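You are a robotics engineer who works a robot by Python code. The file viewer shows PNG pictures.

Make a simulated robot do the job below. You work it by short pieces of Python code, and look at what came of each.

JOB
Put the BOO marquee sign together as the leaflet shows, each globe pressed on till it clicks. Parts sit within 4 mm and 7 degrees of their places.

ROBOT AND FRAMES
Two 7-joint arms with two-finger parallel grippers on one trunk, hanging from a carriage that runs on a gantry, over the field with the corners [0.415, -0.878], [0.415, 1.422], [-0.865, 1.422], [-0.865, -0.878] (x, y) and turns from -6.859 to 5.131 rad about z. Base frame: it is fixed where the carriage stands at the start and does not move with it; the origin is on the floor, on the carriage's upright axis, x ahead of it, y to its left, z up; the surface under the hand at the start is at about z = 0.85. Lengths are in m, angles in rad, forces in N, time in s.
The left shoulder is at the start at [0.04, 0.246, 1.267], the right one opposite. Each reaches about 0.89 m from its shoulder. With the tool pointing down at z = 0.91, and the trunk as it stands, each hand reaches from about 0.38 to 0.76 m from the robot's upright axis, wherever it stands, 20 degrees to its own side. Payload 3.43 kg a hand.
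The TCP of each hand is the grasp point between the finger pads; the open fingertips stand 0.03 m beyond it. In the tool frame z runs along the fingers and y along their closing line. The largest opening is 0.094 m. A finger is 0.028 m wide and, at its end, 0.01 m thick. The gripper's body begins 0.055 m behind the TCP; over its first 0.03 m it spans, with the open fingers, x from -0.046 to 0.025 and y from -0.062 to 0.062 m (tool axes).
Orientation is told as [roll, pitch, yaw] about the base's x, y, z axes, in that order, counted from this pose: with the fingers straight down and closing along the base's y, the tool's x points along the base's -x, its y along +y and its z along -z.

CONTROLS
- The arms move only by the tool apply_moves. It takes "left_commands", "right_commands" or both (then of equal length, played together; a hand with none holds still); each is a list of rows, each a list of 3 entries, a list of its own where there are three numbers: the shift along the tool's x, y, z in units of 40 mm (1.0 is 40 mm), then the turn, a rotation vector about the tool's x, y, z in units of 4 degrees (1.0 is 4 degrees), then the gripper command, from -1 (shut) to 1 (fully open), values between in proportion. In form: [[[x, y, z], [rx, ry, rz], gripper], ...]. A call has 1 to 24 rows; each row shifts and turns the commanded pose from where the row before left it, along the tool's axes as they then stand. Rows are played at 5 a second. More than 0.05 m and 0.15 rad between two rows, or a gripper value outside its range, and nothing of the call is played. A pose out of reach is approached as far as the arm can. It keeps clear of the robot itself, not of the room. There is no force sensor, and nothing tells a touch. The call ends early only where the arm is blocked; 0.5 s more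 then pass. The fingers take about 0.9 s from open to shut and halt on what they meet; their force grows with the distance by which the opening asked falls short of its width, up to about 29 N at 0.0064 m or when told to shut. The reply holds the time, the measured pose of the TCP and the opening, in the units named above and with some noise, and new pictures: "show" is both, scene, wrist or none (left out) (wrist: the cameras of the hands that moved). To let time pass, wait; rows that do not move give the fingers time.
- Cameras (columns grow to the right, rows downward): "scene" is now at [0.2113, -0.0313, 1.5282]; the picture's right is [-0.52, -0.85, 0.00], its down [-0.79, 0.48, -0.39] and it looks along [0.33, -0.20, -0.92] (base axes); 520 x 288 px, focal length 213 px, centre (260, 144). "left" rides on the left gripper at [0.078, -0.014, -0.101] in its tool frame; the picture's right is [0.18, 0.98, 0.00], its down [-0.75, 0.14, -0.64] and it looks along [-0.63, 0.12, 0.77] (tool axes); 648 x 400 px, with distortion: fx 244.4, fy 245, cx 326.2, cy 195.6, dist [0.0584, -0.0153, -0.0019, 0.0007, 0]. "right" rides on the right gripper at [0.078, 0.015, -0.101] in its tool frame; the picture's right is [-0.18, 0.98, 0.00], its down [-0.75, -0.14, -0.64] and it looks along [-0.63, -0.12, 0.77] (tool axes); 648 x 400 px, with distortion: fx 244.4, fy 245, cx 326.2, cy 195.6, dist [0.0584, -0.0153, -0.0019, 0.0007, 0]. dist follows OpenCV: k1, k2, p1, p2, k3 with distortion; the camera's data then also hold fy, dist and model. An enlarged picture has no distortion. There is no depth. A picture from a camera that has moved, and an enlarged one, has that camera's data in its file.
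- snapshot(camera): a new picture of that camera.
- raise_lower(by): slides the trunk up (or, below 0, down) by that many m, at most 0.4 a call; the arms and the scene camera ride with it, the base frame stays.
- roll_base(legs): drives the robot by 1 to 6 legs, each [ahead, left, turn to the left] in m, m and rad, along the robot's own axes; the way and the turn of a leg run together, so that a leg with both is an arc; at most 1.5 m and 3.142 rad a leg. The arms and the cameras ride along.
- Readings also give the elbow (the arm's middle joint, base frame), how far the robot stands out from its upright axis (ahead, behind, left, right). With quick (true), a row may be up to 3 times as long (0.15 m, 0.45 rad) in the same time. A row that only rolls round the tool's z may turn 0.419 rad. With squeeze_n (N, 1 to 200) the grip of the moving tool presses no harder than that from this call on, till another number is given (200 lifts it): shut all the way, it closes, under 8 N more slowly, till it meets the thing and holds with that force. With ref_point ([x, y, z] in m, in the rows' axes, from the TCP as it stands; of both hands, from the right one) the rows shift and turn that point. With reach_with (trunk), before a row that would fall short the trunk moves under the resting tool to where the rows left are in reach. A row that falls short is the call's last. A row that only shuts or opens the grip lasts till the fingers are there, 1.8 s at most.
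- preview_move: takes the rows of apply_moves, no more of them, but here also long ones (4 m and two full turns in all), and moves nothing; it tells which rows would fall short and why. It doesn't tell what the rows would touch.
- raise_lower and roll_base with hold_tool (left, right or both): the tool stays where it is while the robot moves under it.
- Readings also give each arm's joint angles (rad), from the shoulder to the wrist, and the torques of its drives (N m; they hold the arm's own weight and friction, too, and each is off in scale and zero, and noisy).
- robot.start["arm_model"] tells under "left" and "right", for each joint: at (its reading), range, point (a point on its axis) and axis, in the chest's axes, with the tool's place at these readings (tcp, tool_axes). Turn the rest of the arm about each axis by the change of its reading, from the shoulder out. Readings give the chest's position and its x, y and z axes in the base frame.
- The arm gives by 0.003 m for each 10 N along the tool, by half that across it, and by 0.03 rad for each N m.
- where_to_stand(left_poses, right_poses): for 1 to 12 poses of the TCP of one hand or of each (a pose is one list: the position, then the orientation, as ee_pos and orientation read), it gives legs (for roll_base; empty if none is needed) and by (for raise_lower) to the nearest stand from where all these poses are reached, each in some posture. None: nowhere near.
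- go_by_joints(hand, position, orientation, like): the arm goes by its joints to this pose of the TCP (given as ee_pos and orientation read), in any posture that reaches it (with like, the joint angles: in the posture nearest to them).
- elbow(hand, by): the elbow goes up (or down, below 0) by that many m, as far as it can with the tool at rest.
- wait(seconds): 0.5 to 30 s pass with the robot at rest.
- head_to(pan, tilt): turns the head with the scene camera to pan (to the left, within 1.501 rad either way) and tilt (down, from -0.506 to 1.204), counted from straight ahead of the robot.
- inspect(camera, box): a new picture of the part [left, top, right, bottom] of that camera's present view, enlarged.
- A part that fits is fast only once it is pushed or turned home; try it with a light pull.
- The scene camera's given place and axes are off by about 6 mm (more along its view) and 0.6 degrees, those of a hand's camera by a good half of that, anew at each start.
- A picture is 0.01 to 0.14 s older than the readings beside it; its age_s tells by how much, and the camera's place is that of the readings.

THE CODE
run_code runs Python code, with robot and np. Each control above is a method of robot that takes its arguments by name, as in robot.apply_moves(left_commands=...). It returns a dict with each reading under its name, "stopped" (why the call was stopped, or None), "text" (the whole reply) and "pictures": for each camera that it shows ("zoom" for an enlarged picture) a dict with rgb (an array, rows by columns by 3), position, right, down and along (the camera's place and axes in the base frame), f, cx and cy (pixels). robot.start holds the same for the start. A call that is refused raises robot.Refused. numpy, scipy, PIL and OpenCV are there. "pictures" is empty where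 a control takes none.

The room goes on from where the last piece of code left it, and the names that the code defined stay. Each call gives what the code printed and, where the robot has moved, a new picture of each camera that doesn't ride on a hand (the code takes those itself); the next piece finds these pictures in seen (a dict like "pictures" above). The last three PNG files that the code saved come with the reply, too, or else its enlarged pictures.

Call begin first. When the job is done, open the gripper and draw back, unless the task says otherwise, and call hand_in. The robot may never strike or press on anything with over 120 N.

Request:
begin()

```text
The code runs in /workdir/runs/start0.
time_s: 0.0
left_ee_pos: [0.3194, -0.031, 1.1715]
left_orientation: [0.0, 0.0, 0.001]
left_gripper_width: 0.094
left_joint angles: [2.459, 0.117, -1.861, 2.051, -0.963, 0.695, -2.688]
left_joint torques: [9.55, 6.9, 6.45, -4.4, -0.04, -0.02, 0.13]
left_elbow: [0.2584, 0.2552, 1.5236]
right_ee_pos: [0.423, -0.4896, 1.1334]
right_orientation: [0.0, 0.0, 0.0]
right_gripper_width: 0.0937
right_joint angles: [-0.339, 2.152, 0.272, 1.794, -1.318, 0.501, 2.039]
right_joint torques: [13.49, 13.36, 8.52, -3.17, -0.16, -0.05, 0.08]
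right_elbow: [0.1344, -0.5271, 1.4409]
trunk travel left (down, up): [-0.5, 0.281]
robot x, y, heading: [-0.0026, -0.0, 0.003]
stands out: [0.473, 0.094, 0.331, 0.605]
chest position: [-0.0004, 0.0002, 1.266]
chest axes: [[1.0, 0.0, 0.0], [0.0, 1.0, 0.0], [0.0, 0.0, 1.0]]
head pan, tilt: [-0.55, 1.175]
at 0 s; pictures: scene
```

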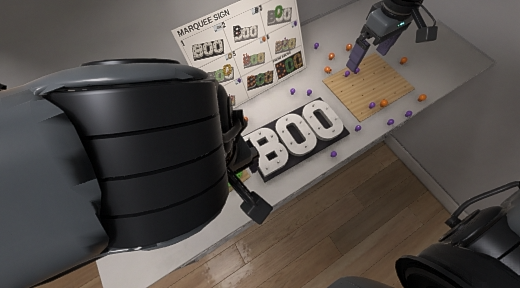

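```python
import numpy as np, cv2, json
from PIL import Image
def save(name, rgb, s=1):
    im = Image.fromarray(np.asarray(rgb).astype(np.uint8))
    if s!=1: im = im.resize((int(im.width*s), int(im.height*s)), Image.LANCZOS)
    im.save(name)
print(robot.start.keys())
print(json.dumps(robot.start['arm_model'], default=lambda o: np.asarray(o).tolist()))
r = robot.snapshot(camera='left'); save('l.png', r['pictures']['left']['rgb'],1.5)
print({k:v for k,v in r['pictures']['left'].items() if k!='rgb'})
r = robot.snapshot(camera='right'); save('r.png', r['pictures']['right']['rgb'],1.5)
r = robot.inspect(camera='scene', box=[165,0,315,115]); save('z.png', r['pictures']['zoom']['rgb'])
print(r['text'])
print({k:v for k,v in r['pictures']['zoom'].items() if k!='rgb'}, r['pictures']['zoom']['rgb'].shape)
```

```text
dict_keys(['stopped', 'text', 'time_s', 'left_ee_pos', 'left_orientation', 'left_gripper_width', 'left_joint angles', 'left_joint torques', 'left_elbow', 'right_ee_pos', 'right_orientation', 'right_gripper_width', 'right_joint angles', 'right_joint torques', 'right_elbow', 'trunk travel left (down, up)', 'robot x, y, heading', 'stands out', 'chest position', 'chest axes', 'head pan, tilt', 'pictures', 'arm_model'])
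{"left": {"at": [2.45899, 0.11676, -1.86035, 2.05111, -0.96255, 0.69499, -2.68798], "range": [[-1.15192, 2.96706], [-0.40143, 2.56563], [-2.56563, 2.56563], [0.03491, 2.51327], [-1.46608, 1.46608], [-2.00713, 2.00713], [-3.00197, 3.00197]], "point": [[0.04, 0.1732, 0.0], [0.04, 0.2462, 0.0], [0.1037, 0.258, 0.0784], [0.2614, 0.2559, 0.2582], [0.2743, -0.0088, 0.154], [0.3193, -0.0307, 0.0939], [0.3193, -0.0307, 0.0389]], "axis": [[0.0, -1.0, 0.0], [-0.776, 0.0, 0.6308], [-0.6265, -0.1165, -0.7707], [0.7227, 0.2836, -0.6303], [-0.6905, 0.3364, -0.6403], [0.4379, 0.899, 0.0001], [0.0001, -0.0002, 1.0]], "slides": [false, false, false, false, false, false, false], "tcp": [0.3193, -0.0307, -0.0961], "tool_axes": [[-1.0, -0.0003, 0.0001], [-0.0003, 1.0, 0.0002], [-0.0001, 0.0002, -1.0]]}, "right": {"at": [-0.33824, 2.15129, 0.27227, 1.7942, -1.3179, 0.50143, 2.03854], "range": [[-1.15192, 2.96706], [-0.40143, 2.56563], [-2.56563, 2.56563], [0.03491, 2.51327], [-1.46608, 1.46608], [-2.00713, 2.00713], [-3.00197, 3.00197]], "point": [[0.04, -0.1732, 0.0], [0.04, -0.2462, 0.0], [0.0585, -0.3312, 0.0526], [0.1324, -0.5249, 0.1719], [0.4047, -0.4562, 0.1249], [0.4217, -0.4897, 0.0564], [0.4217, -0.4897, 0.0014]], "axis": [[0.0, -1.0, 0.0], [-0.9434, 0.0, 0.3318], [0.182, -0.8362, 0.5174], [0.0135, 0.5282, 0.849], [0.3952, -0.7827, 0.4807], [0.8927, 0.4507, 0.0], [0.0001, 0.0, -1.0]], "slides": [false, false, false, false, false, false, false], "tcp": [0.4217, -0.4898, -0.1336], "tool_axes": [[-1.0, 0.0002, -0.0001], [0.0002, 1.0, 0.0], [0.0001, 0.0, -1.0]]}}
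{'position': array([ 0.2414, -0.0456,  1.2719]), 'right': array([-1.845e-01,  9.829e-01,  5.000e-04]), 'down': array([0.7535, 0.1411, 0.6422]), 'along': array([ 0.631 ,  0.1188, -0.7666]), 'f': 244.4, 'cx': 326.2, 'cy': 195.6, 'fy': 245.0, 'dist': array([ 0.0584, -0.0153, -0.0019,  0.0007,  0.    ]), 'model': 'radial', 'age_s': 0.04}
2.50 times; it has an f, cx and cy of its own
{'position': array([ 0.2113, -0.0313,  1.5282]), 'right': array([-0.5219, -0.853 ,  0.    ]), 'down': array([-0.7866,  0.4813, -0.3867]), 'along': array([ 0.3298, -0.2018, -0.9222]), 'f': 534.4, 'cx': 310.1, 'cy': 360.6, 'age_s': 0.039} (288, 520, 3)
at 0 s; pictures: l.png, r.png, z.png
```

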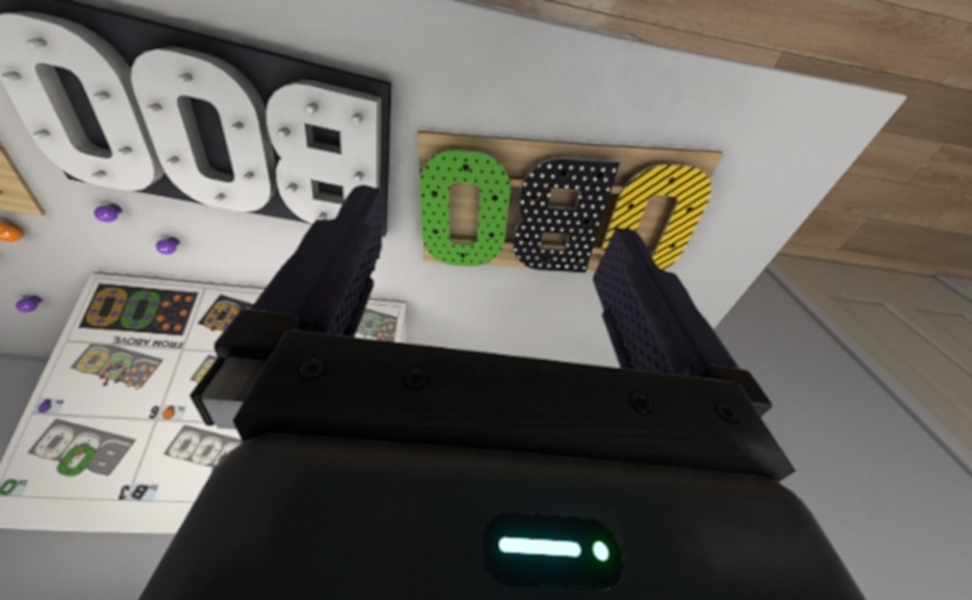

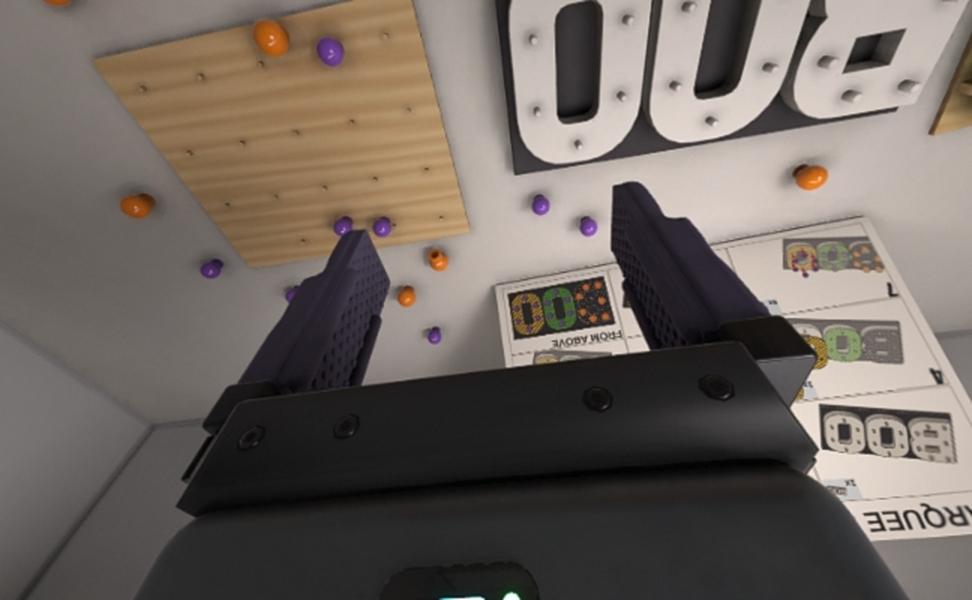

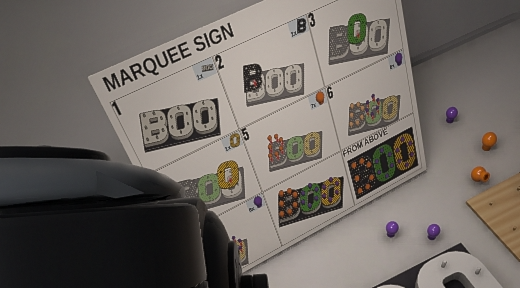

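```python
from scipy.spatial.transform import Rotation as Rot
import time
R0 = np.diag([-1.,1,-1])
def o2R(o): return Rot.from_euler('xyz', o).as_matrix() @ R0
def R2o(R): return Rot.from_matrix(R @ R0.T).as_euler('xyz')
S = {'last': robot.start}
G = {'left':1.0,'right':1.0}
def upd(r):
    if 'left_ee_pos' in r: S['last']=r
    if r.get('stopped'): print('STOPPED:', r['stopped'])
    return r
def pose(h):
    r=S['last']; return np.array(r[h+'_ee_pos'],float), o2R(r[h+'_orientation'])
def rows_between(p0,Ra,p1,Rb,g,step=0.04,rstep=0.12,n=None):
    d=np.array(p1)-p0
    rv=Rot.from_matrix(Ra.T@Rb).as_rotvec()
    if n is None: n=int(max(1,np.ceil(np.linalg.norm(d)/step-1e-9),np.ceil(np.linalg.norm(rv)/rstep-1e-9)))
    rows=[];R=Ra.copy()
    for i in range(n):
        rows.append([(R.T@d/n/0.04).tolist(),(rv/n/np.radians(4)).tolist(),float(g)])
        R=R@Rot.from_rotvec(rv/n).as_matrix()
    return rows
def play(h,rows,**kw):
    r=None
    for i in range(0,len(rows),24):
        r=upd(robot.apply_moves(**{h+'_commands':rows[i:i+24]},**kw))
        if r.get('stopped'): break
    return r
def move(h,p=None,R=None,g=None,step=0.04,rstep=0.12,**kw):
    p0,Ra=pose(h)
    if p is None: p=p0
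    if R is None: R=Ra
    R=np.array(R,float)
    if R.shape==(3,): R=o2R(R)
    if g is not None: G[h]=g
    return play(h,rows_between(p0,Ra,np.array(p,float),R,G[h],step,rstep),**kw)
def st(h=None):
    r=S['last']
    for k in ([h] if h else ['left','right']):
        print(k, np.round(r[k+'_ee_pos'],4), np.round(r[k+'_orientation'],3), 'w',r[k+'_gripper_width'],'q',r[k+'_joint angles'],'elb',r[k+'_elbow'])
    print('t',r['time_s'],'base',r['robot x, y, heading'],'chest',r['chest position'])
r=move('left',[0.38,0.36,1.15],[0,0,0]); print(r['text'])
r=upd(robot.head_to(pan=-0.15,tilt=0.9)); print(r['text'])
```

```text
time_s: 1.9
left_ee_pos: [0.352, 0.1646, 1.1581]
left_orientation: [0.0, 0.0, 0.001]
left_gripper_width: 0.094
left_joint angles: [2.876, 0.356, -2.56, 2.327, -0.583, 0.688, -3.012]
left_joint torques: [7.59, 0.29, 3.56, -4.39, -0.11, -0.12, 0.2]
left_elbow: [0.1501, 0.3506, 1.5699]
left hand out of reach, approached as far as the arm can: row 6 (row 6: joint 3, 7 at its end (1 is at the shoulder); short by 0.039 m and 0.0 rad)
right_ee_pos: [0.423, -0.4895, 1.1335]
right_orientation: [0.0, 0.0, 0.0]
right_gripper_width: 0.0937
right_joint angles: [-0.337, 2.152, 0.272, 1.794, -1.318, 0.503, 2.039]
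right_joint torques: [12.77, 13.68, 8.53, -3.24, -0.12, -0.05, 0.12]
right_elbow: [0.1344, -0.5271, 1.4409]
left joints allow a turn about the tool's z of: [0.0, -6.109]
trunk travel left (down, up): [-0.5, 0.281]
robot x, y, heading: [-0.0026, -0.0, 0.003]
stands out: [0.473, 0.094, 0.424, 0.605]
chest position: [-0.0004, 0.0002, 1.2657]
chest axes: [[1.0, 0.0, 0.0], [0.0, 1.0, 0.0], [0.0, 0.0, 1.0]]
head pan, tilt: [-0.55, 1.175]
time_s: 3.1
left_ee_pos: [0.352, 0.1646, 1.1579]
left_orientation: [0.0, 0.0, 0.001]
left_gripper_width: 0.094
left_joint angles: [2.875, 0.356, -2.559, 2.327, -0.585, 0.686, -3.012]
left_joint torques: [8.0, 0.15, 3.66, -4.49, -0.05, 0.0, 0.16]
left_elbow: [0.1501, 0.3475, 1.5715]
right_ee_pos: [0.423, -0.4896, 1.1334]
right_orientation: [0.0, 0.0, 0.0]
right_gripper_width: 0.0937
right_joint angles: [-0.339, 2.152, 0.272, 1.794, -1.318, 0.503, 2.039]
right_joint torques: [13.35, 13.55, 8.17, -3.24, -0.14, -0.05, 0.11]
right_elbow: [0.1344, -0.5271, 1.4409]
trunk travel left (down, up): [-0.5, 0.281]
robot x, y, heading: [-0.0026, -0.0, 0.003]
stands out: [0.473, 0.094, 0.424, 0.605]
chest position: [-0.0004, 0.0002, 1.2657]
chest axes: [[1.0, 0.0, 0.0], [0.0, 1.0, 0.0], [0.0, 0.0, 1.0]]
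head pan, tilt: [-0.15, 0.899]
at 3 s; pictures: scene
```

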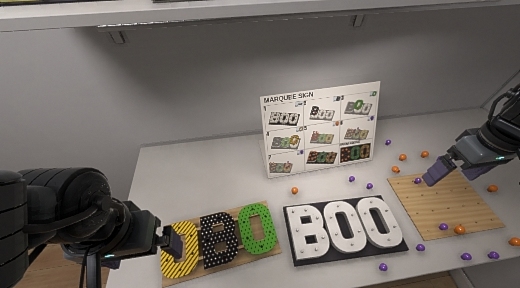

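```python
def zoom(cam,box,name=None,s=2):
    r=robot.inspect(camera=cam,box=[int(b) for b in box]); z=r['pictures']['zoom']
    if name: save(name,z['rgb'],s)
    return z
z=zoom('scene',[255,78,385,182],'a.png',2.5)
z=zoom('scene',[258,90,345,138],'b.png')
z=zoom('scene',[300,120,387,170],'c.png')
```

```text
at 3 s; pictures: a.png, b.png, c.png
```

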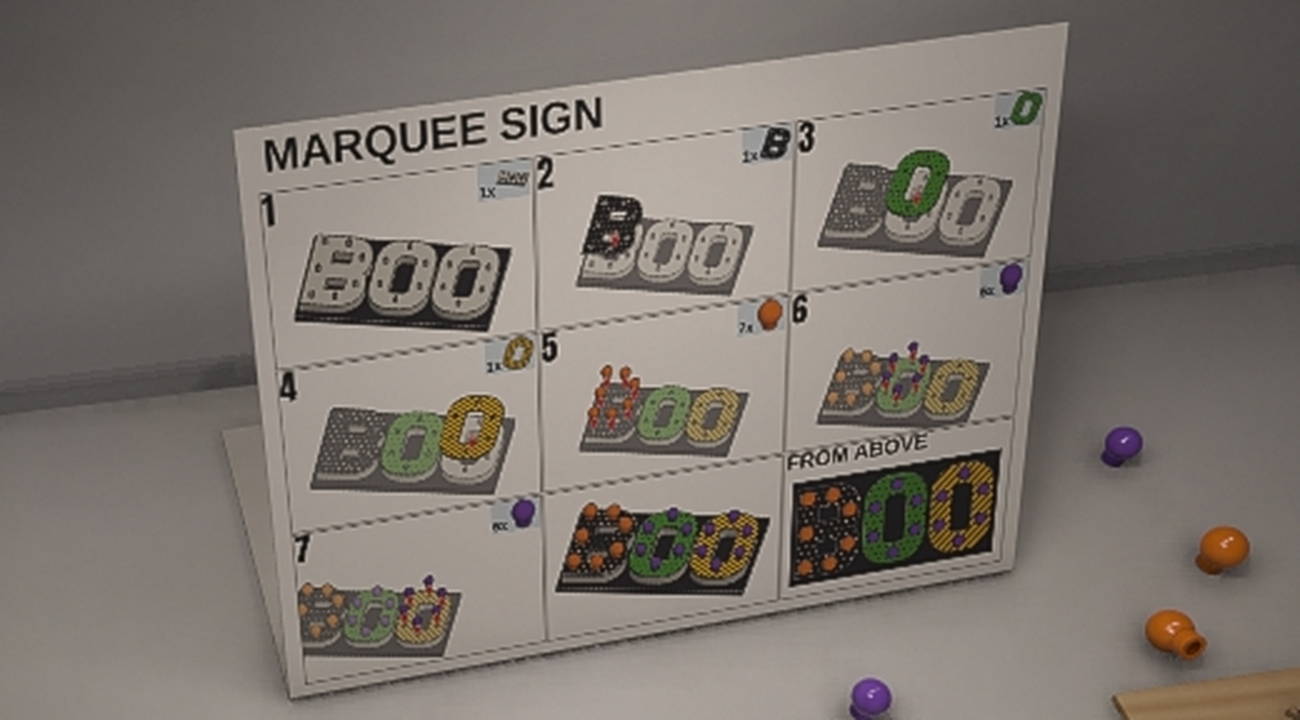

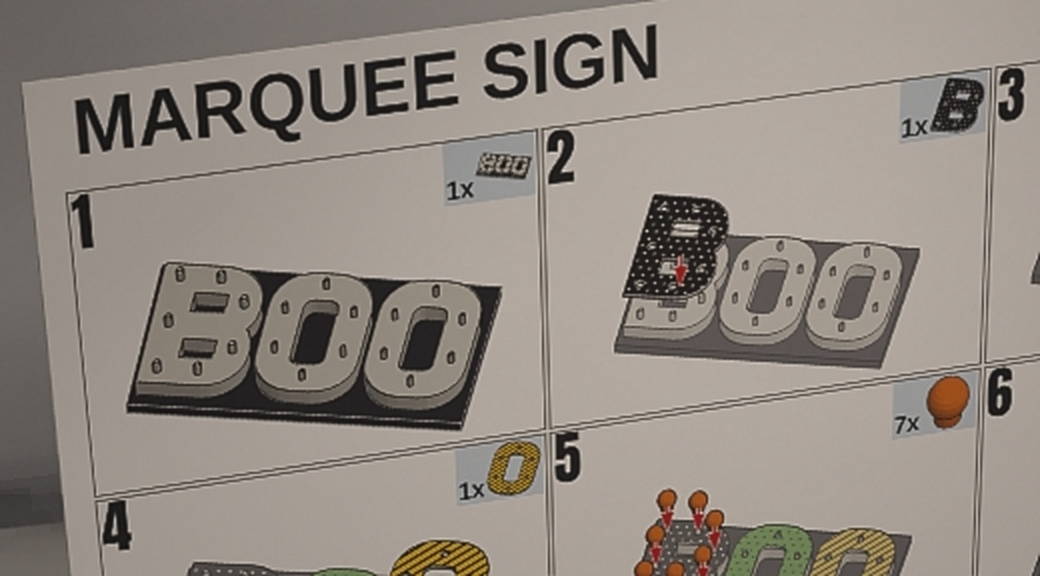

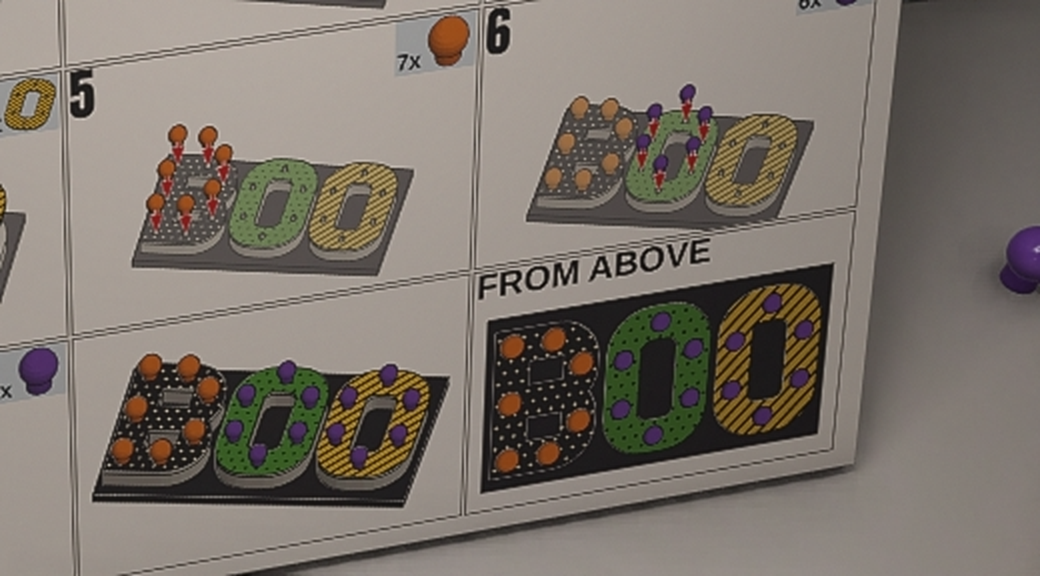

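```python
r=upd(robot.head_to(pan=-0.3,tilt=1.1))
save('a.png',r['pictures']['scene']['rgb'],2.5)
print({k:v for k,v in r['pictures']['scene'].items() if k!='rgb'})
```

```text
{'position': array([ 0.2228, -0.0194,  1.5325]), 'right': array([-0.2953, -0.9554,  0.    ]), 'down': array([-0.8518,  0.2633, -0.4529]), 'along': array([ 0.4327, -0.1338, -0.8915]), 'f': 213.4, 'cx': 260.0, 'cy': 144.0, 'age_s': 0.034}
at 4 s; pictures: scene, a.png
```

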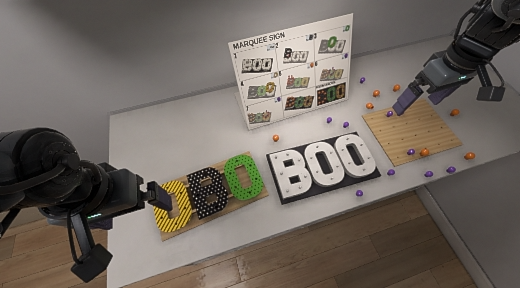

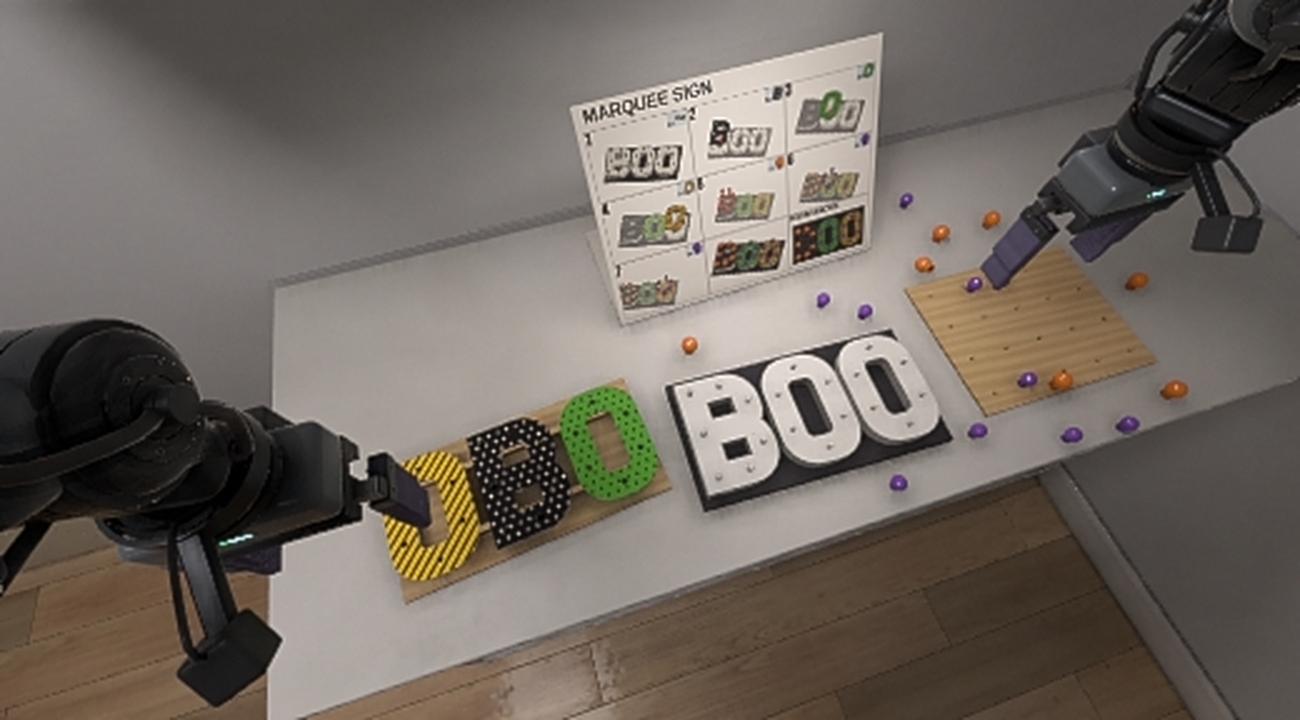

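```python
z1=zoom('scene',[150,145,275,245],'a.png',2.5)
z2=zoom('scene',[260,120,390,210],'b.png',2.5)
z3=zoom('scene',[345,70,485,190],'c.png',2.5)
```

```text
at 4 s; pictures: a.png, b.png, c.png
```

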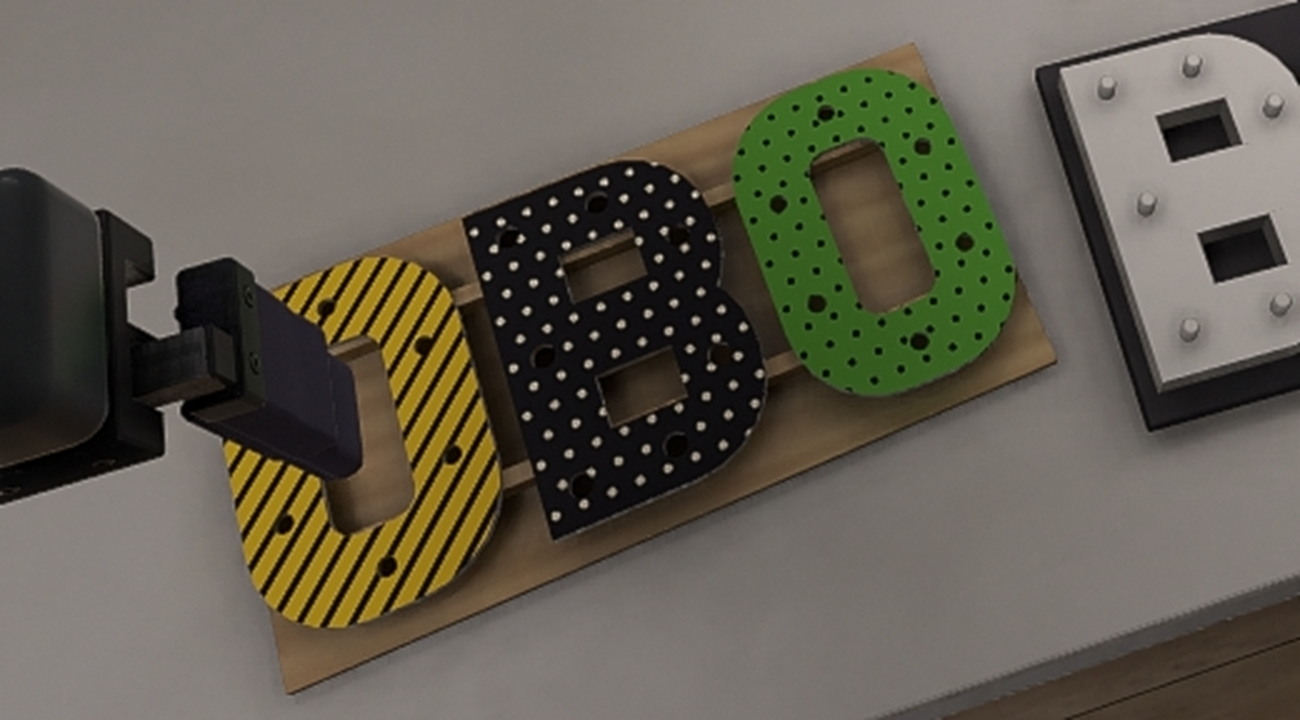

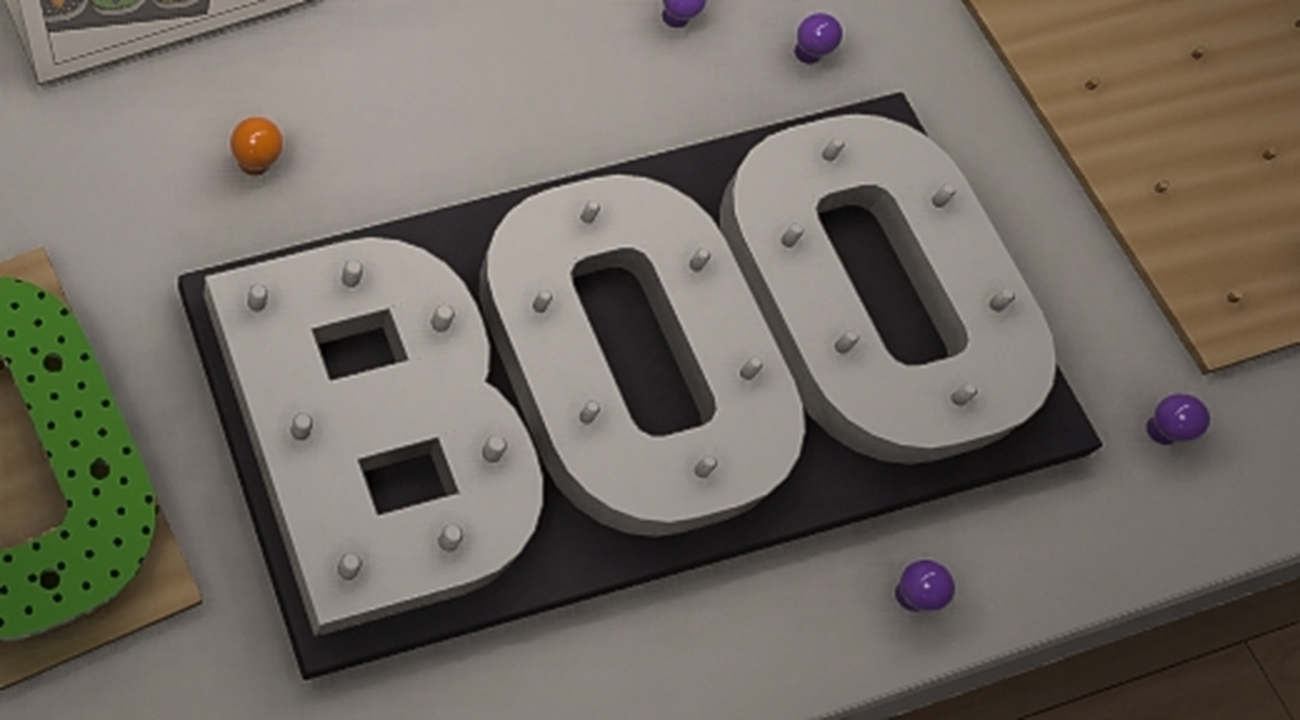

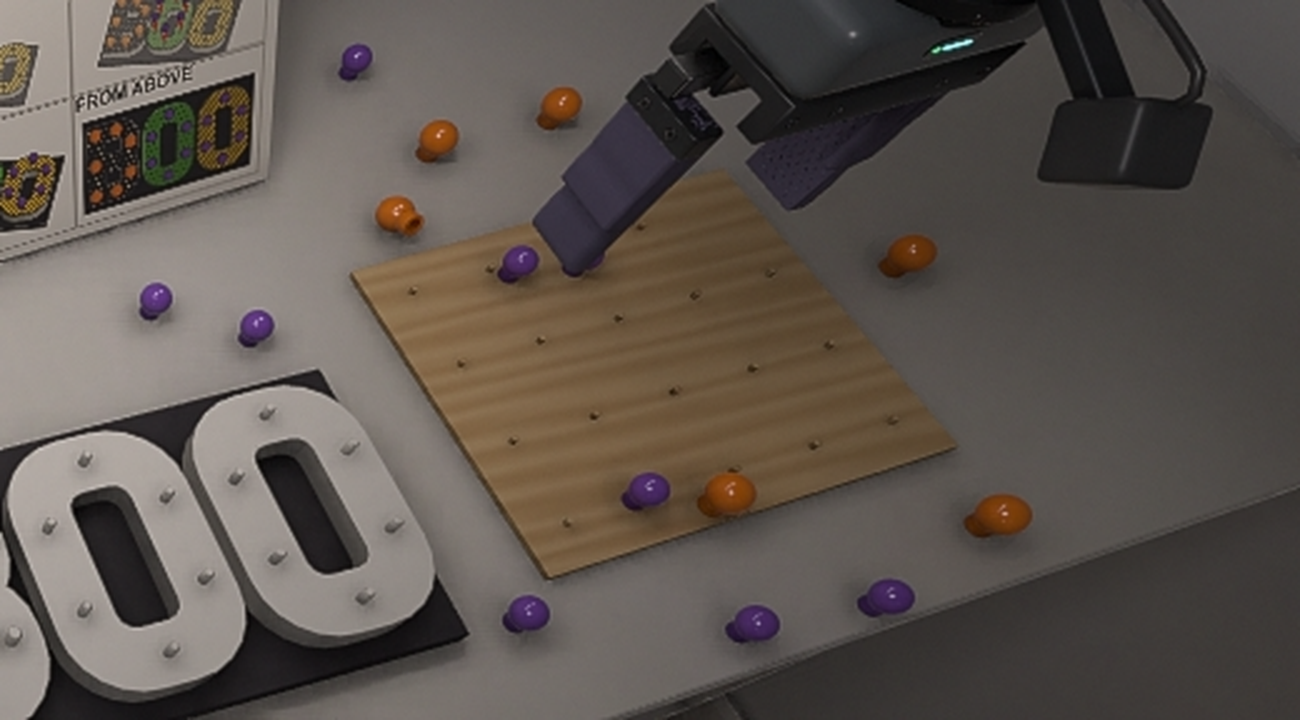

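```python
def camR(p): return np.stack([p['right'],p['down'],p['along']],1).astype(float)
def norm_pt(p,u,v):
    fy=p.get('fy',p['f'])
    if p.get('dist') is not None and np.any(p.get('dist')):
        K=np.array([[p['f'],0,p['cx']],[0,fy,p['cy']],[0,0,1.]])
        x=cv2.undistortPoints(np.array([[[u,v]]],float),K,np.array(p['dist'],float))[0,0]
        return np.array([x[0],x[1],1.])
    return np.array([(u-p['cx'])/p['f'],(v-p['cy'])/fy,1.])
def ray(p,u,v):
    d=camR(p)@norm_pt(p,u,v); return np.array(p['position'],float), d/np.linalg.norm(d)
def hit(p,u,v,z):
    o,d=ray(p,u,v); return o+d*(z-o[2])/d[2]
def proj(p,X):
    X=np.atleast_2d(X); c=(X-p['position'])@camR(p)
    x=c[:,0]/c[:,2]; y=c[:,1]/c[:,2]
    if p.get('dist') is not None:
        k1,k2,p1,p2,k3=p['dist']; r2=x*x+y*y; f=1+k1*r2+k2*r2*r2+k3*r2**3
        x,y=x*f+2*p1*x*y+p2*(r2+2*x*x), y*f+p1*(r2+2*y*y)+2*p2*x*y
    return np.stack([x*p['f']+p['cx'],y*p.get('fy',p['f'])+p['cy']],1)
np.set_printoptions(precision=4,suppress=True,linewidth=200)
def H(z,pts,zz,s=2.5): return np.array([hit(z,u/s,v/s,zz) for u,v in pts])
print('base corners',H(z2,[(180,275),(903,93),(1101,445),(304,676)],0.856))
print('B pegs',H(z2,[(258,292),(353,268),(444,313),(302,422),(496,444),(350,562),(451,534)],0.89))
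print('O1 pegs',H(z2,[(592,207),(544,297),(703,256),(591,408),(754,364),(708,463)],0.89))
print('O2 pegs',H(z2,[(836,145),(795,232),(948,192),(850,338),(1006,297),(967,392)],0.89))
print('B plate holes',H(z1,[(509,239),(597,203),(679,235),(543,356),(720,355),(581,484),(676,445)],0.875))
print('green holes',H(z1,[(825,113),(778,204),(922,146),(816,303),(965,242),(919,341)],0.875))
print('yellow holes',H(z1,[(325,307),(423,345),(285,523),(452,454),(387,567)],0.875))
print('tray',H(z3,[(351,274),(725,171),(957,446),(549,577)],0.853))
print('orange',H(z3,[(439,137),(562,104),(396,214),(912,253),(730,493),(1003,514)],0.872),H(z2,[(257,143)],0.872))
print('purple',H(z3,[(357,58),(156,298),(257,325),(520,261),(649,490),(528,612),(756,622),(890,596)],0.868),H(z2,[(927,585)],0.868))
sc=seen['scene']
print('table',H(sc,[(275,287),(268,700),(1290,380),(400,680),(1050,465)],0.85))
print('leaflet',H(sc,[(622,325),(871,247)],0.85))
```

```text
base corners [[ 0.5062 -0.1297  0.856 ]
 [ 0.4952 -0.4742  0.856 ]
 [ 0.3205 -0.4698  0.856 ]
 [ 0.3296 -0.1232  0.856 ]]
B pegs [[ 0.4752 -0.1524  0.89  ]
 [ 0.4738 -0.1934  0.89  ]
 [ 0.444  -0.2217  0.89  ]
 [ 0.4172 -0.1507  0.89  ]
 [ 0.3861 -0.2204  0.89  ]
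 [ 0.3591 -0.1492  0.89  ]
 [ 0.3579 -0.1899  0.89  ]]
O1 pegs [[ 0.4705 -0.2993  0.89  ]
 [ 0.4385 -0.2635  0.89  ]
 [ 0.4361 -0.3339  0.89  ]
 [ 0.3888 -0.2622  0.89  ]
 [ 0.3866 -0.3324  0.89  ]
 [ 0.3545 -0.2965  0.89  ]]
O2 pegs [[ 0.4669 -0.4113  0.89  ]
 [ 0.4348 -0.3754  0.89  ]
 [ 0.4327 -0.4458  0.89  ]
 [ 0.3853 -0.3746  0.89  ]
 [ 0.3827 -0.4442  0.89  ]
 [ 0.3507 -0.4081  0.89  ]]
B plate holes [[0.4881 0.123  0.875 ]
 [0.4931 0.0826 0.875 ]
 [0.4676 0.0505 0.875 ]
 [0.4319 0.1174 0.875 ]
 [0.4099 0.0448 0.875 ]
 [0.3746 0.1113 0.875 ]
 [0.3785 0.0706 0.875 ]]
green holes [[ 0.5052 -0.026   0.875 ]
 [ 0.4687  0.0051  0.875 ]
 [ 0.4763 -0.0643  0.875 ]
 [ 0.4198 -0.0001  0.875 ]
 [ 0.427  -0.07    0.875 ]
 [ 0.3905 -0.0384  0.875 ]]
yellow holes [[0.4811 0.2043 0.875 ]
 [0.4519 0.1658 0.875 ]
 [0.3951 0.2296 0.875 ]
 [0.4025 0.1605 0.875 ]
 [0.3657 0.1919 0.875 ]]
tray [[ 0.5537 -0.53    0.853 ]
 [ 0.5537 -0.8101  0.853 ]
 [ 0.3375 -0.8127  0.853 ]
 [ 0.3369 -0.5336  0.853 ]]
orange [[ 0.6242 -0.6256  0.872 ]
 [ 0.6247 -0.7192  0.872 ]
 [ 0.577  -0.5662  0.872 ]
 [ 0.4548 -0.8593  0.872 ]
 [ 0.3476 -0.6462  0.872 ]
 [ 0.2911 -0.7849  0.872 ]] [[ 0.55   -0.1791  0.872 ]]
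purple [[ 0.7044 -0.6123  0.868 ]
 [ 0.5661 -0.3946  0.868 ]
 [ 0.53   -0.445   0.868 ]
 [ 0.5238 -0.625   0.868 ]
 [ 0.3637 -0.607   0.868 ]
 [ 0.32   -0.4997  0.868 ]
 [ 0.2784 -0.6149  0.868 ]
 [ 0.2694 -0.6948  0.868 ]] [[ 0.2887 -0.3659  0.868 ]]
table [[ 0.8455  0.3934  0.85  ]
 [ 0.2814  0.3959  0.85  ]
 [ 0.2577 -0.9735  0.85  ]
 [ 0.2581  0.2575  0.85  ]
 [ 0.2532 -0.575   0.85  ]]
leaflet [[ 0.622  -0.0993  0.85  ]
 [ 0.6438 -0.5215  0.85  ]]
at 4 s; pictures: none, as the robot has not moved
```

```python
try:
    r=upd(robot.go_by_joints(hand='left',position=[0.30,0.52,1.2],orientation=[0,0,0],like=[-0.339,2.152,0.272,1.794,-1.318,0.501,2.039]))
    print(r['text'])
except robot.Refused as e: print('ref',e)
p0,Ra=pose('right')
print(robot.preview_move(right_commands=rows_between(p0,Ra,[0.42,-0.30,1.02],o2R([0,0,0]),1))['text'])
```

```text
time_s: 10.4
left_ee_pos: [0.2999, 0.5198, 1.1998]
left_orientation: [-0.002, -0.002, -0.001]
left_gripper_width: 0.094
left_joint angles: [0.337, 2.204, -0.201, 2.023, -1.459, 0.618, 1.883]
left_joint torques: [4.49, 15.04, 8.34, -3.74, -0.1, -0.09, 0.12]
left_elbow: [0.0039, 0.5229, 1.4641]
right_ee_pos: [0.423, -0.4895, 1.1334]
right_orientation: [0.0, 0.0, 0.0]
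right_gripper_width: 0.0937
right_joint angles: [-0.337, 2.152, 0.272, 1.794, -1.318, 0.503, 2.039]
right_joint torques: [13.66, 13.2, 8.18, -3.36, -0.14, -0.02, 0.09]
right_elbow: [0.1344, -0.5271, 1.4409]
trunk travel left (down, up): [-0.5, 0.281]
robot x, y, heading: [-0.0026, -0.0, 0.003]
stands out: [0.473, 0.094, 0.601, 0.605]
chest position: [-0.0004, 0.0002, 1.2656]
chest axes: [[1.0, 0.0, 0.0], [0.0, 1.0, 0.0], [0.0, 0.0, 1.0]]
head pan, tilt: [-0.3, 1.101]
every row is in reach
at 10 s; pictures: scene
```

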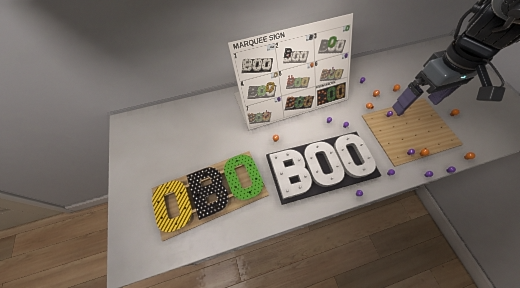

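```python
r=move('right',[0.46,-0.30,1.0],[0,0,0]); st('right'); print(r['text'])
r=robot.snapshot(camera='right'); print(r.keys()); p=r['pictures']['right']; save('a.png',p['rgb'],2)
print({k:v for k,v in p.items() if k!='rgb'})
z=zoom('right',[250,40,410,140],'b.png',2); print({k:v for k,v in z.items() if k!='rgb'},z['rgb'].shape)
```

```text
right [ 0.4595 -0.2986  0.9997] [-0.002  0.002 -0.002] w 0.0937 q [-0.878, 2.44, 0.572, 1.962, -0.925, 0.293, 2.665] elb [0.2631, -0.4524, 1.4216]
t 12.0 base [-0.0026, -0.0, 0.003] chest [-0.0005, -0.0, 1.2658]
time_s: 12.0
left_ee_pos: [0.2999, 0.5195, 1.1996]
left_orientation: [-0.002, -0.002, -0.001]
left_gripper_width: 0.094
left_joint angles: [0.337, 2.204, -0.202, 2.023, -1.459, 0.616, 1.883]
left_joint torques: [4.65, 14.85, 8.01, -3.51, 0.05, -0.03, 0.16]
left_elbow: [0.0039, 0.5229, 1.4641]
right_ee_pos: [0.4595, -0.2986, 0.9997]
right_orientation: [-0.002, 0.002, -0.002]
right_gripper_width: 0.0937
right_joint angles: [-0.878, 2.44, 0.572, 1.962, -0.925, 0.293, 2.665]
right_joint torques: [18.76, 4.77, 7.2, -2.05, -0.03, -0.07, 0.06]
right_elbow: [0.2631, -0.4524, 1.4216]
right joints allow a turn about the tool's z of: [0.349, -5.585]
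trunk travel left (down, up): [-0.5, 0.281]
robot x, y, heading: [-0.0026, -0.0, 0.003]
stands out: [0.51, 0.094, 0.601, 0.536]
chest position: [-0.0005, -0.0, 1.2658]
chest axes: [[1.0, -0.0001, -0.0001], [0.0001, 1.0, -0.0002], [0.0001, 0.0002, 1.0]]
head pan, tilt: [-0.3, 1.101]
dict_keys(['stopped', 'text', 'taken', 'pictures'])
{'position': array([ 0.3806, -0.2839,  1.102 ]), 'right': array([ 0.1836,  0.983 , -0.0035]), 'down': array([ 0.7546, -0.1386,  0.6414]), 'along': array([ 0.6301, -0.1203, -0.7672]), 'f': 244.4, 'cx': 326.2, 'cy': 195.6, 'fy': 245.0, 'dist': array([ 0.0584, -0.0153, -0.0019,  0.0007,  0.    ]), 'model': 'radial', 'age_s': 0.015}
{'position': array([ 0.3806, -0.2839,  1.102 ]), 'right': array([ 0.1836,  0.983 , -0.0035]), 'down': array([ 0.7546, -0.1386,  0.6414]), 'along': array([ 0.6301, -0.1203, -0.7672]), 'f': 999.5, 'cx': 309.0, 'cy': 620.8, 'age_s': 0.015} (398, 648, 3)
at 12 s; pictures: scene, a.png, b.png
```

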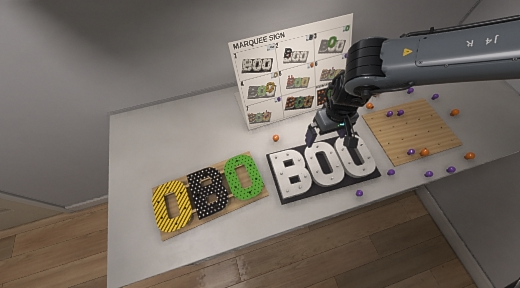

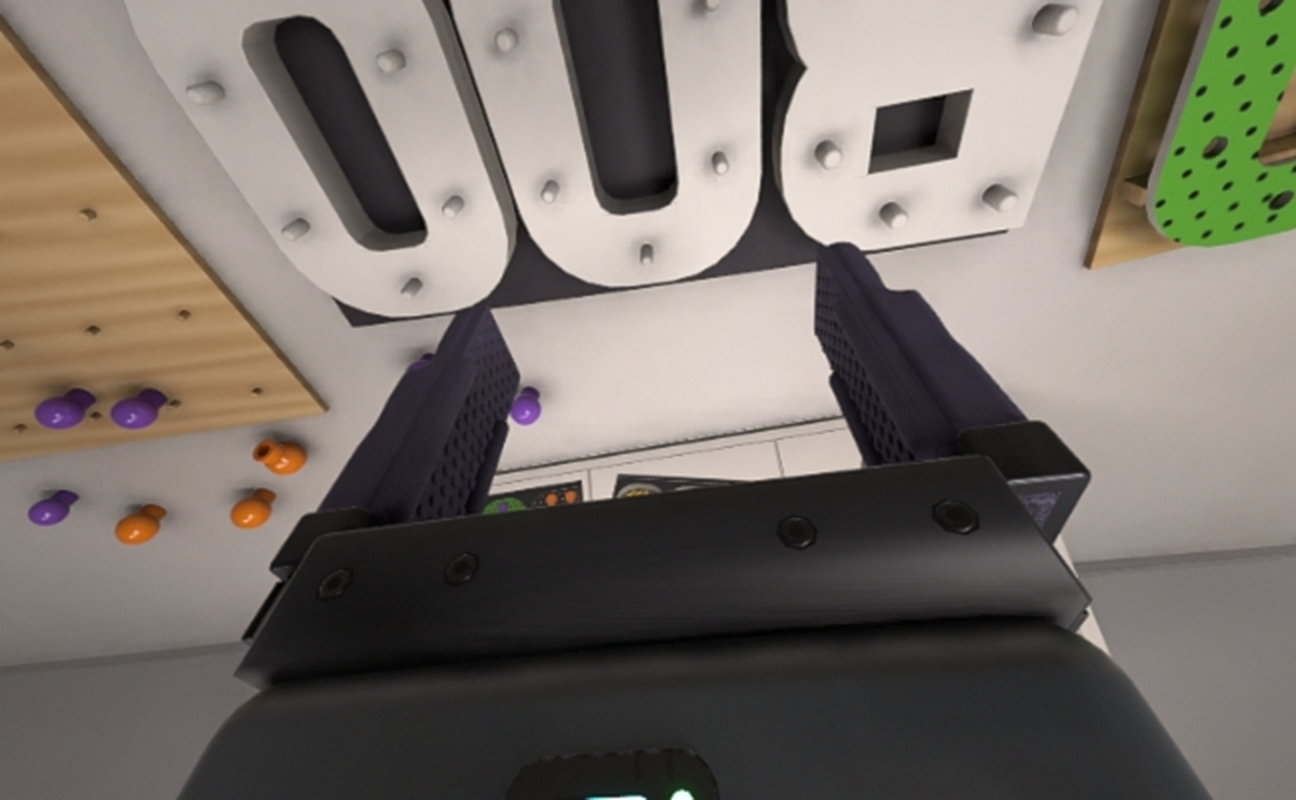

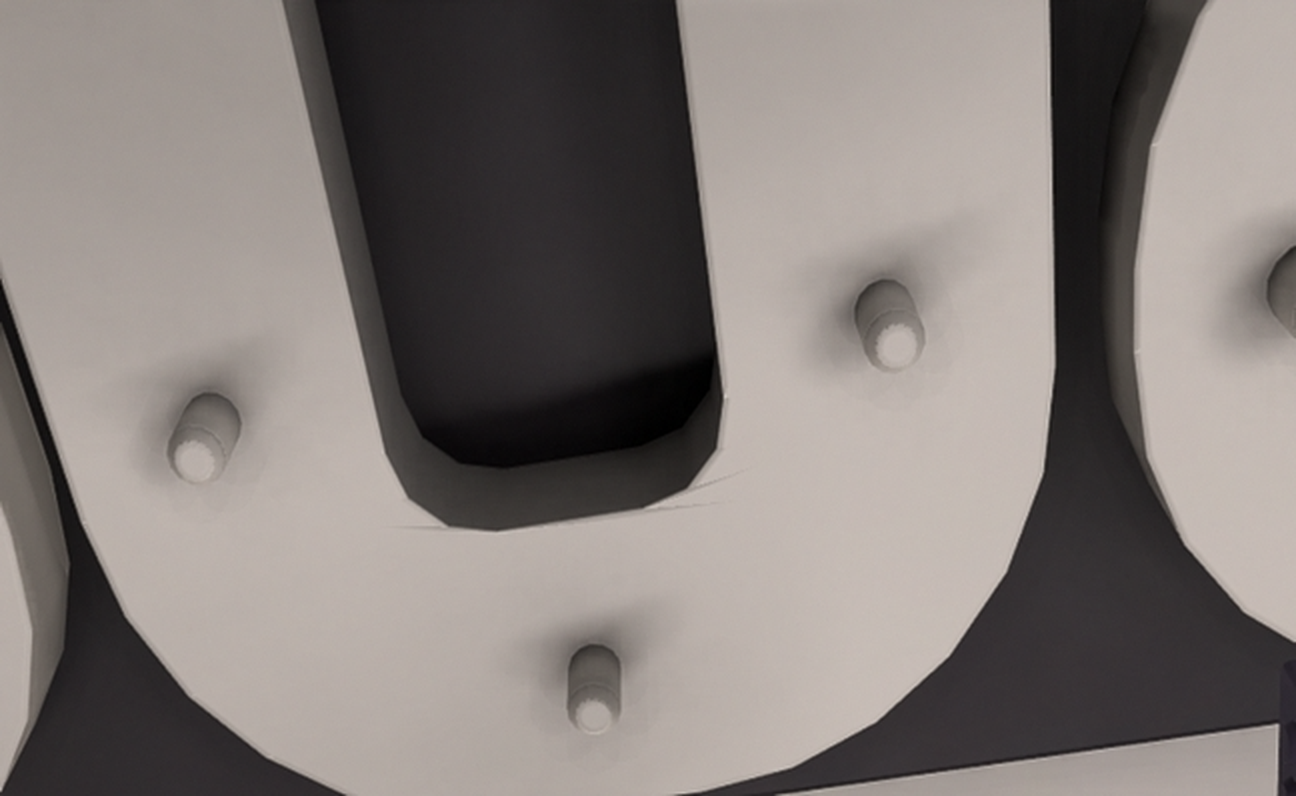

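```python
r=upd(robot.head_to(pan=1.2,tilt=0.5)); save('a.png',r['pictures']['scene']['rgb'],2)
r=upd(robot.head_to(pan=-1.2,tilt=0.5)); save('b.png',r['pictures']['scene']['rgb'],2)
r=upd(robot.head_to(pan=0,tilt=0.2)); save('c.png',r['pictures']['scene']['rgb'],2)
r=upd(robot.head_to(pan=-0.3,tilt=1.1))
```

```text
at 20 s; pictures: scene, a.png, b.png, c.png
```

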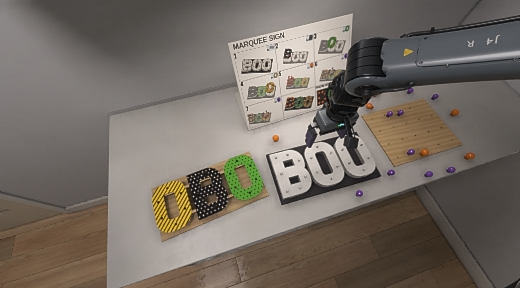

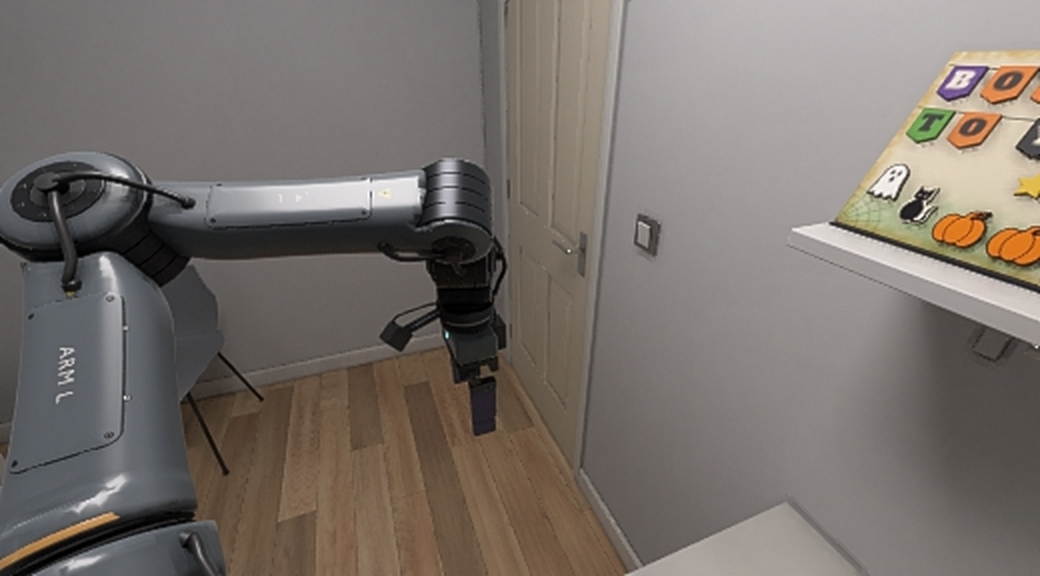

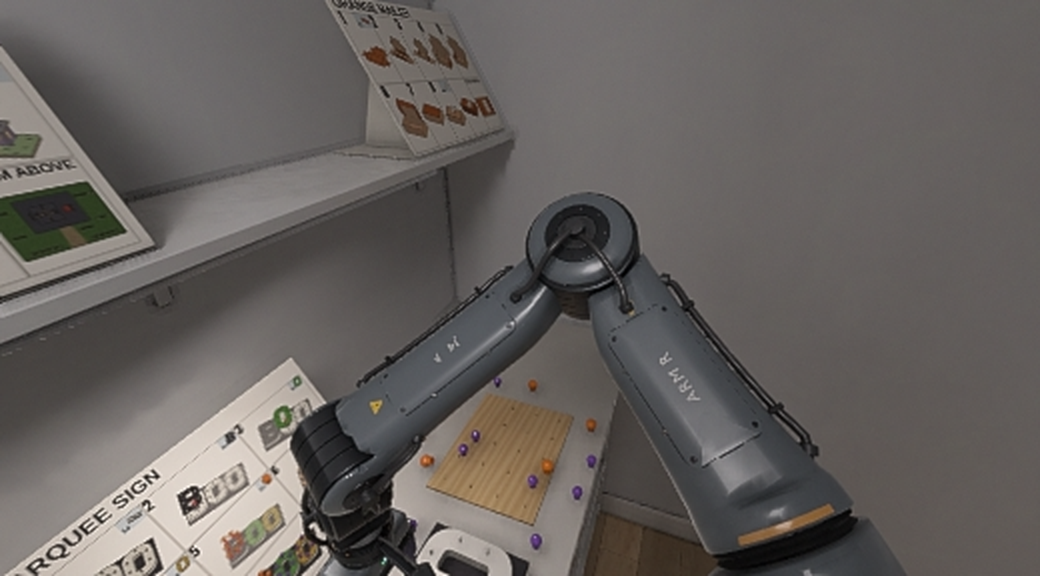

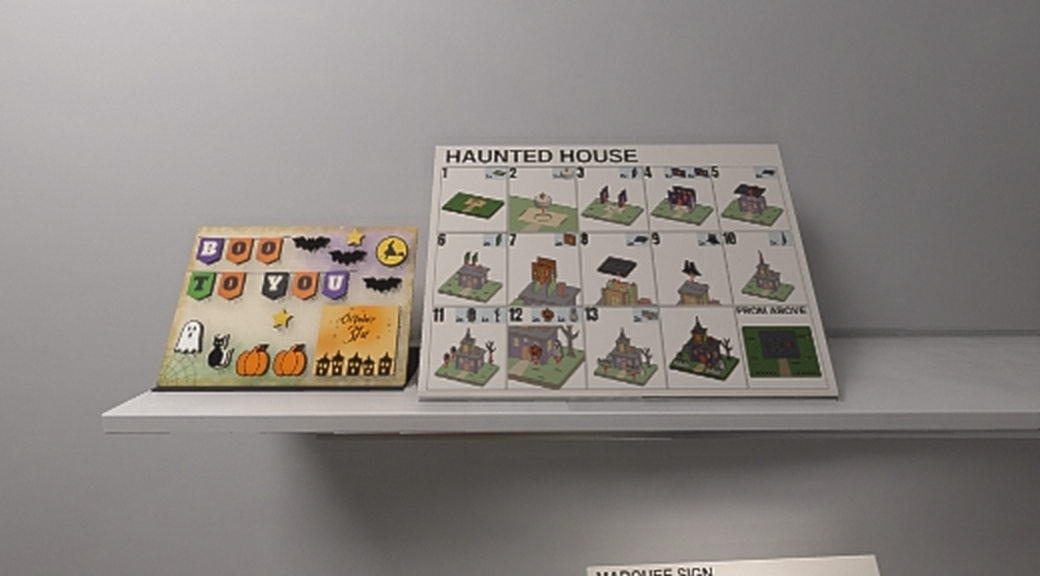

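```python
r=move('right',[0.45,-0.27,1.05],[0,0,0])
r=upd(robot.roll_base(legs=[[0,0.25,0]])); st()
p0,Ra=pose('right')
print(robot.preview_move(right_commands=rows_between(p0,Ra,[0.47,0.04,1.02],o2R([0,0,0]),1))['text'])
r=robot.snapshot(camera='right');p=r['pictures']['right']; save('a.png',p['rgb'],2)
```

```text
left [0.3005 0.7763 1.2002] [-0.003 -0.002 -0.005] w 0.094 q [0.339, 2.203, -0.202, 2.023, -1.457, 0.616, 1.883] elb [0.0061, 0.7788, 1.4596]
right [ 0.4482 -0.0169  1.0501] [-0.001  0.    -0.003] w 0.0937 q [-0.817, 2.424, 0.703, 2.019, -1.054, 0.358, 2.723] elb [0.2496, -0.1965, 1.4348]
t 22.9 base [0.0017, 0.2591, -0.007] chest [0.0012, 0.2574, 1.2673]
every row is in reach
at 23 s; pictures: scene, a.png
```

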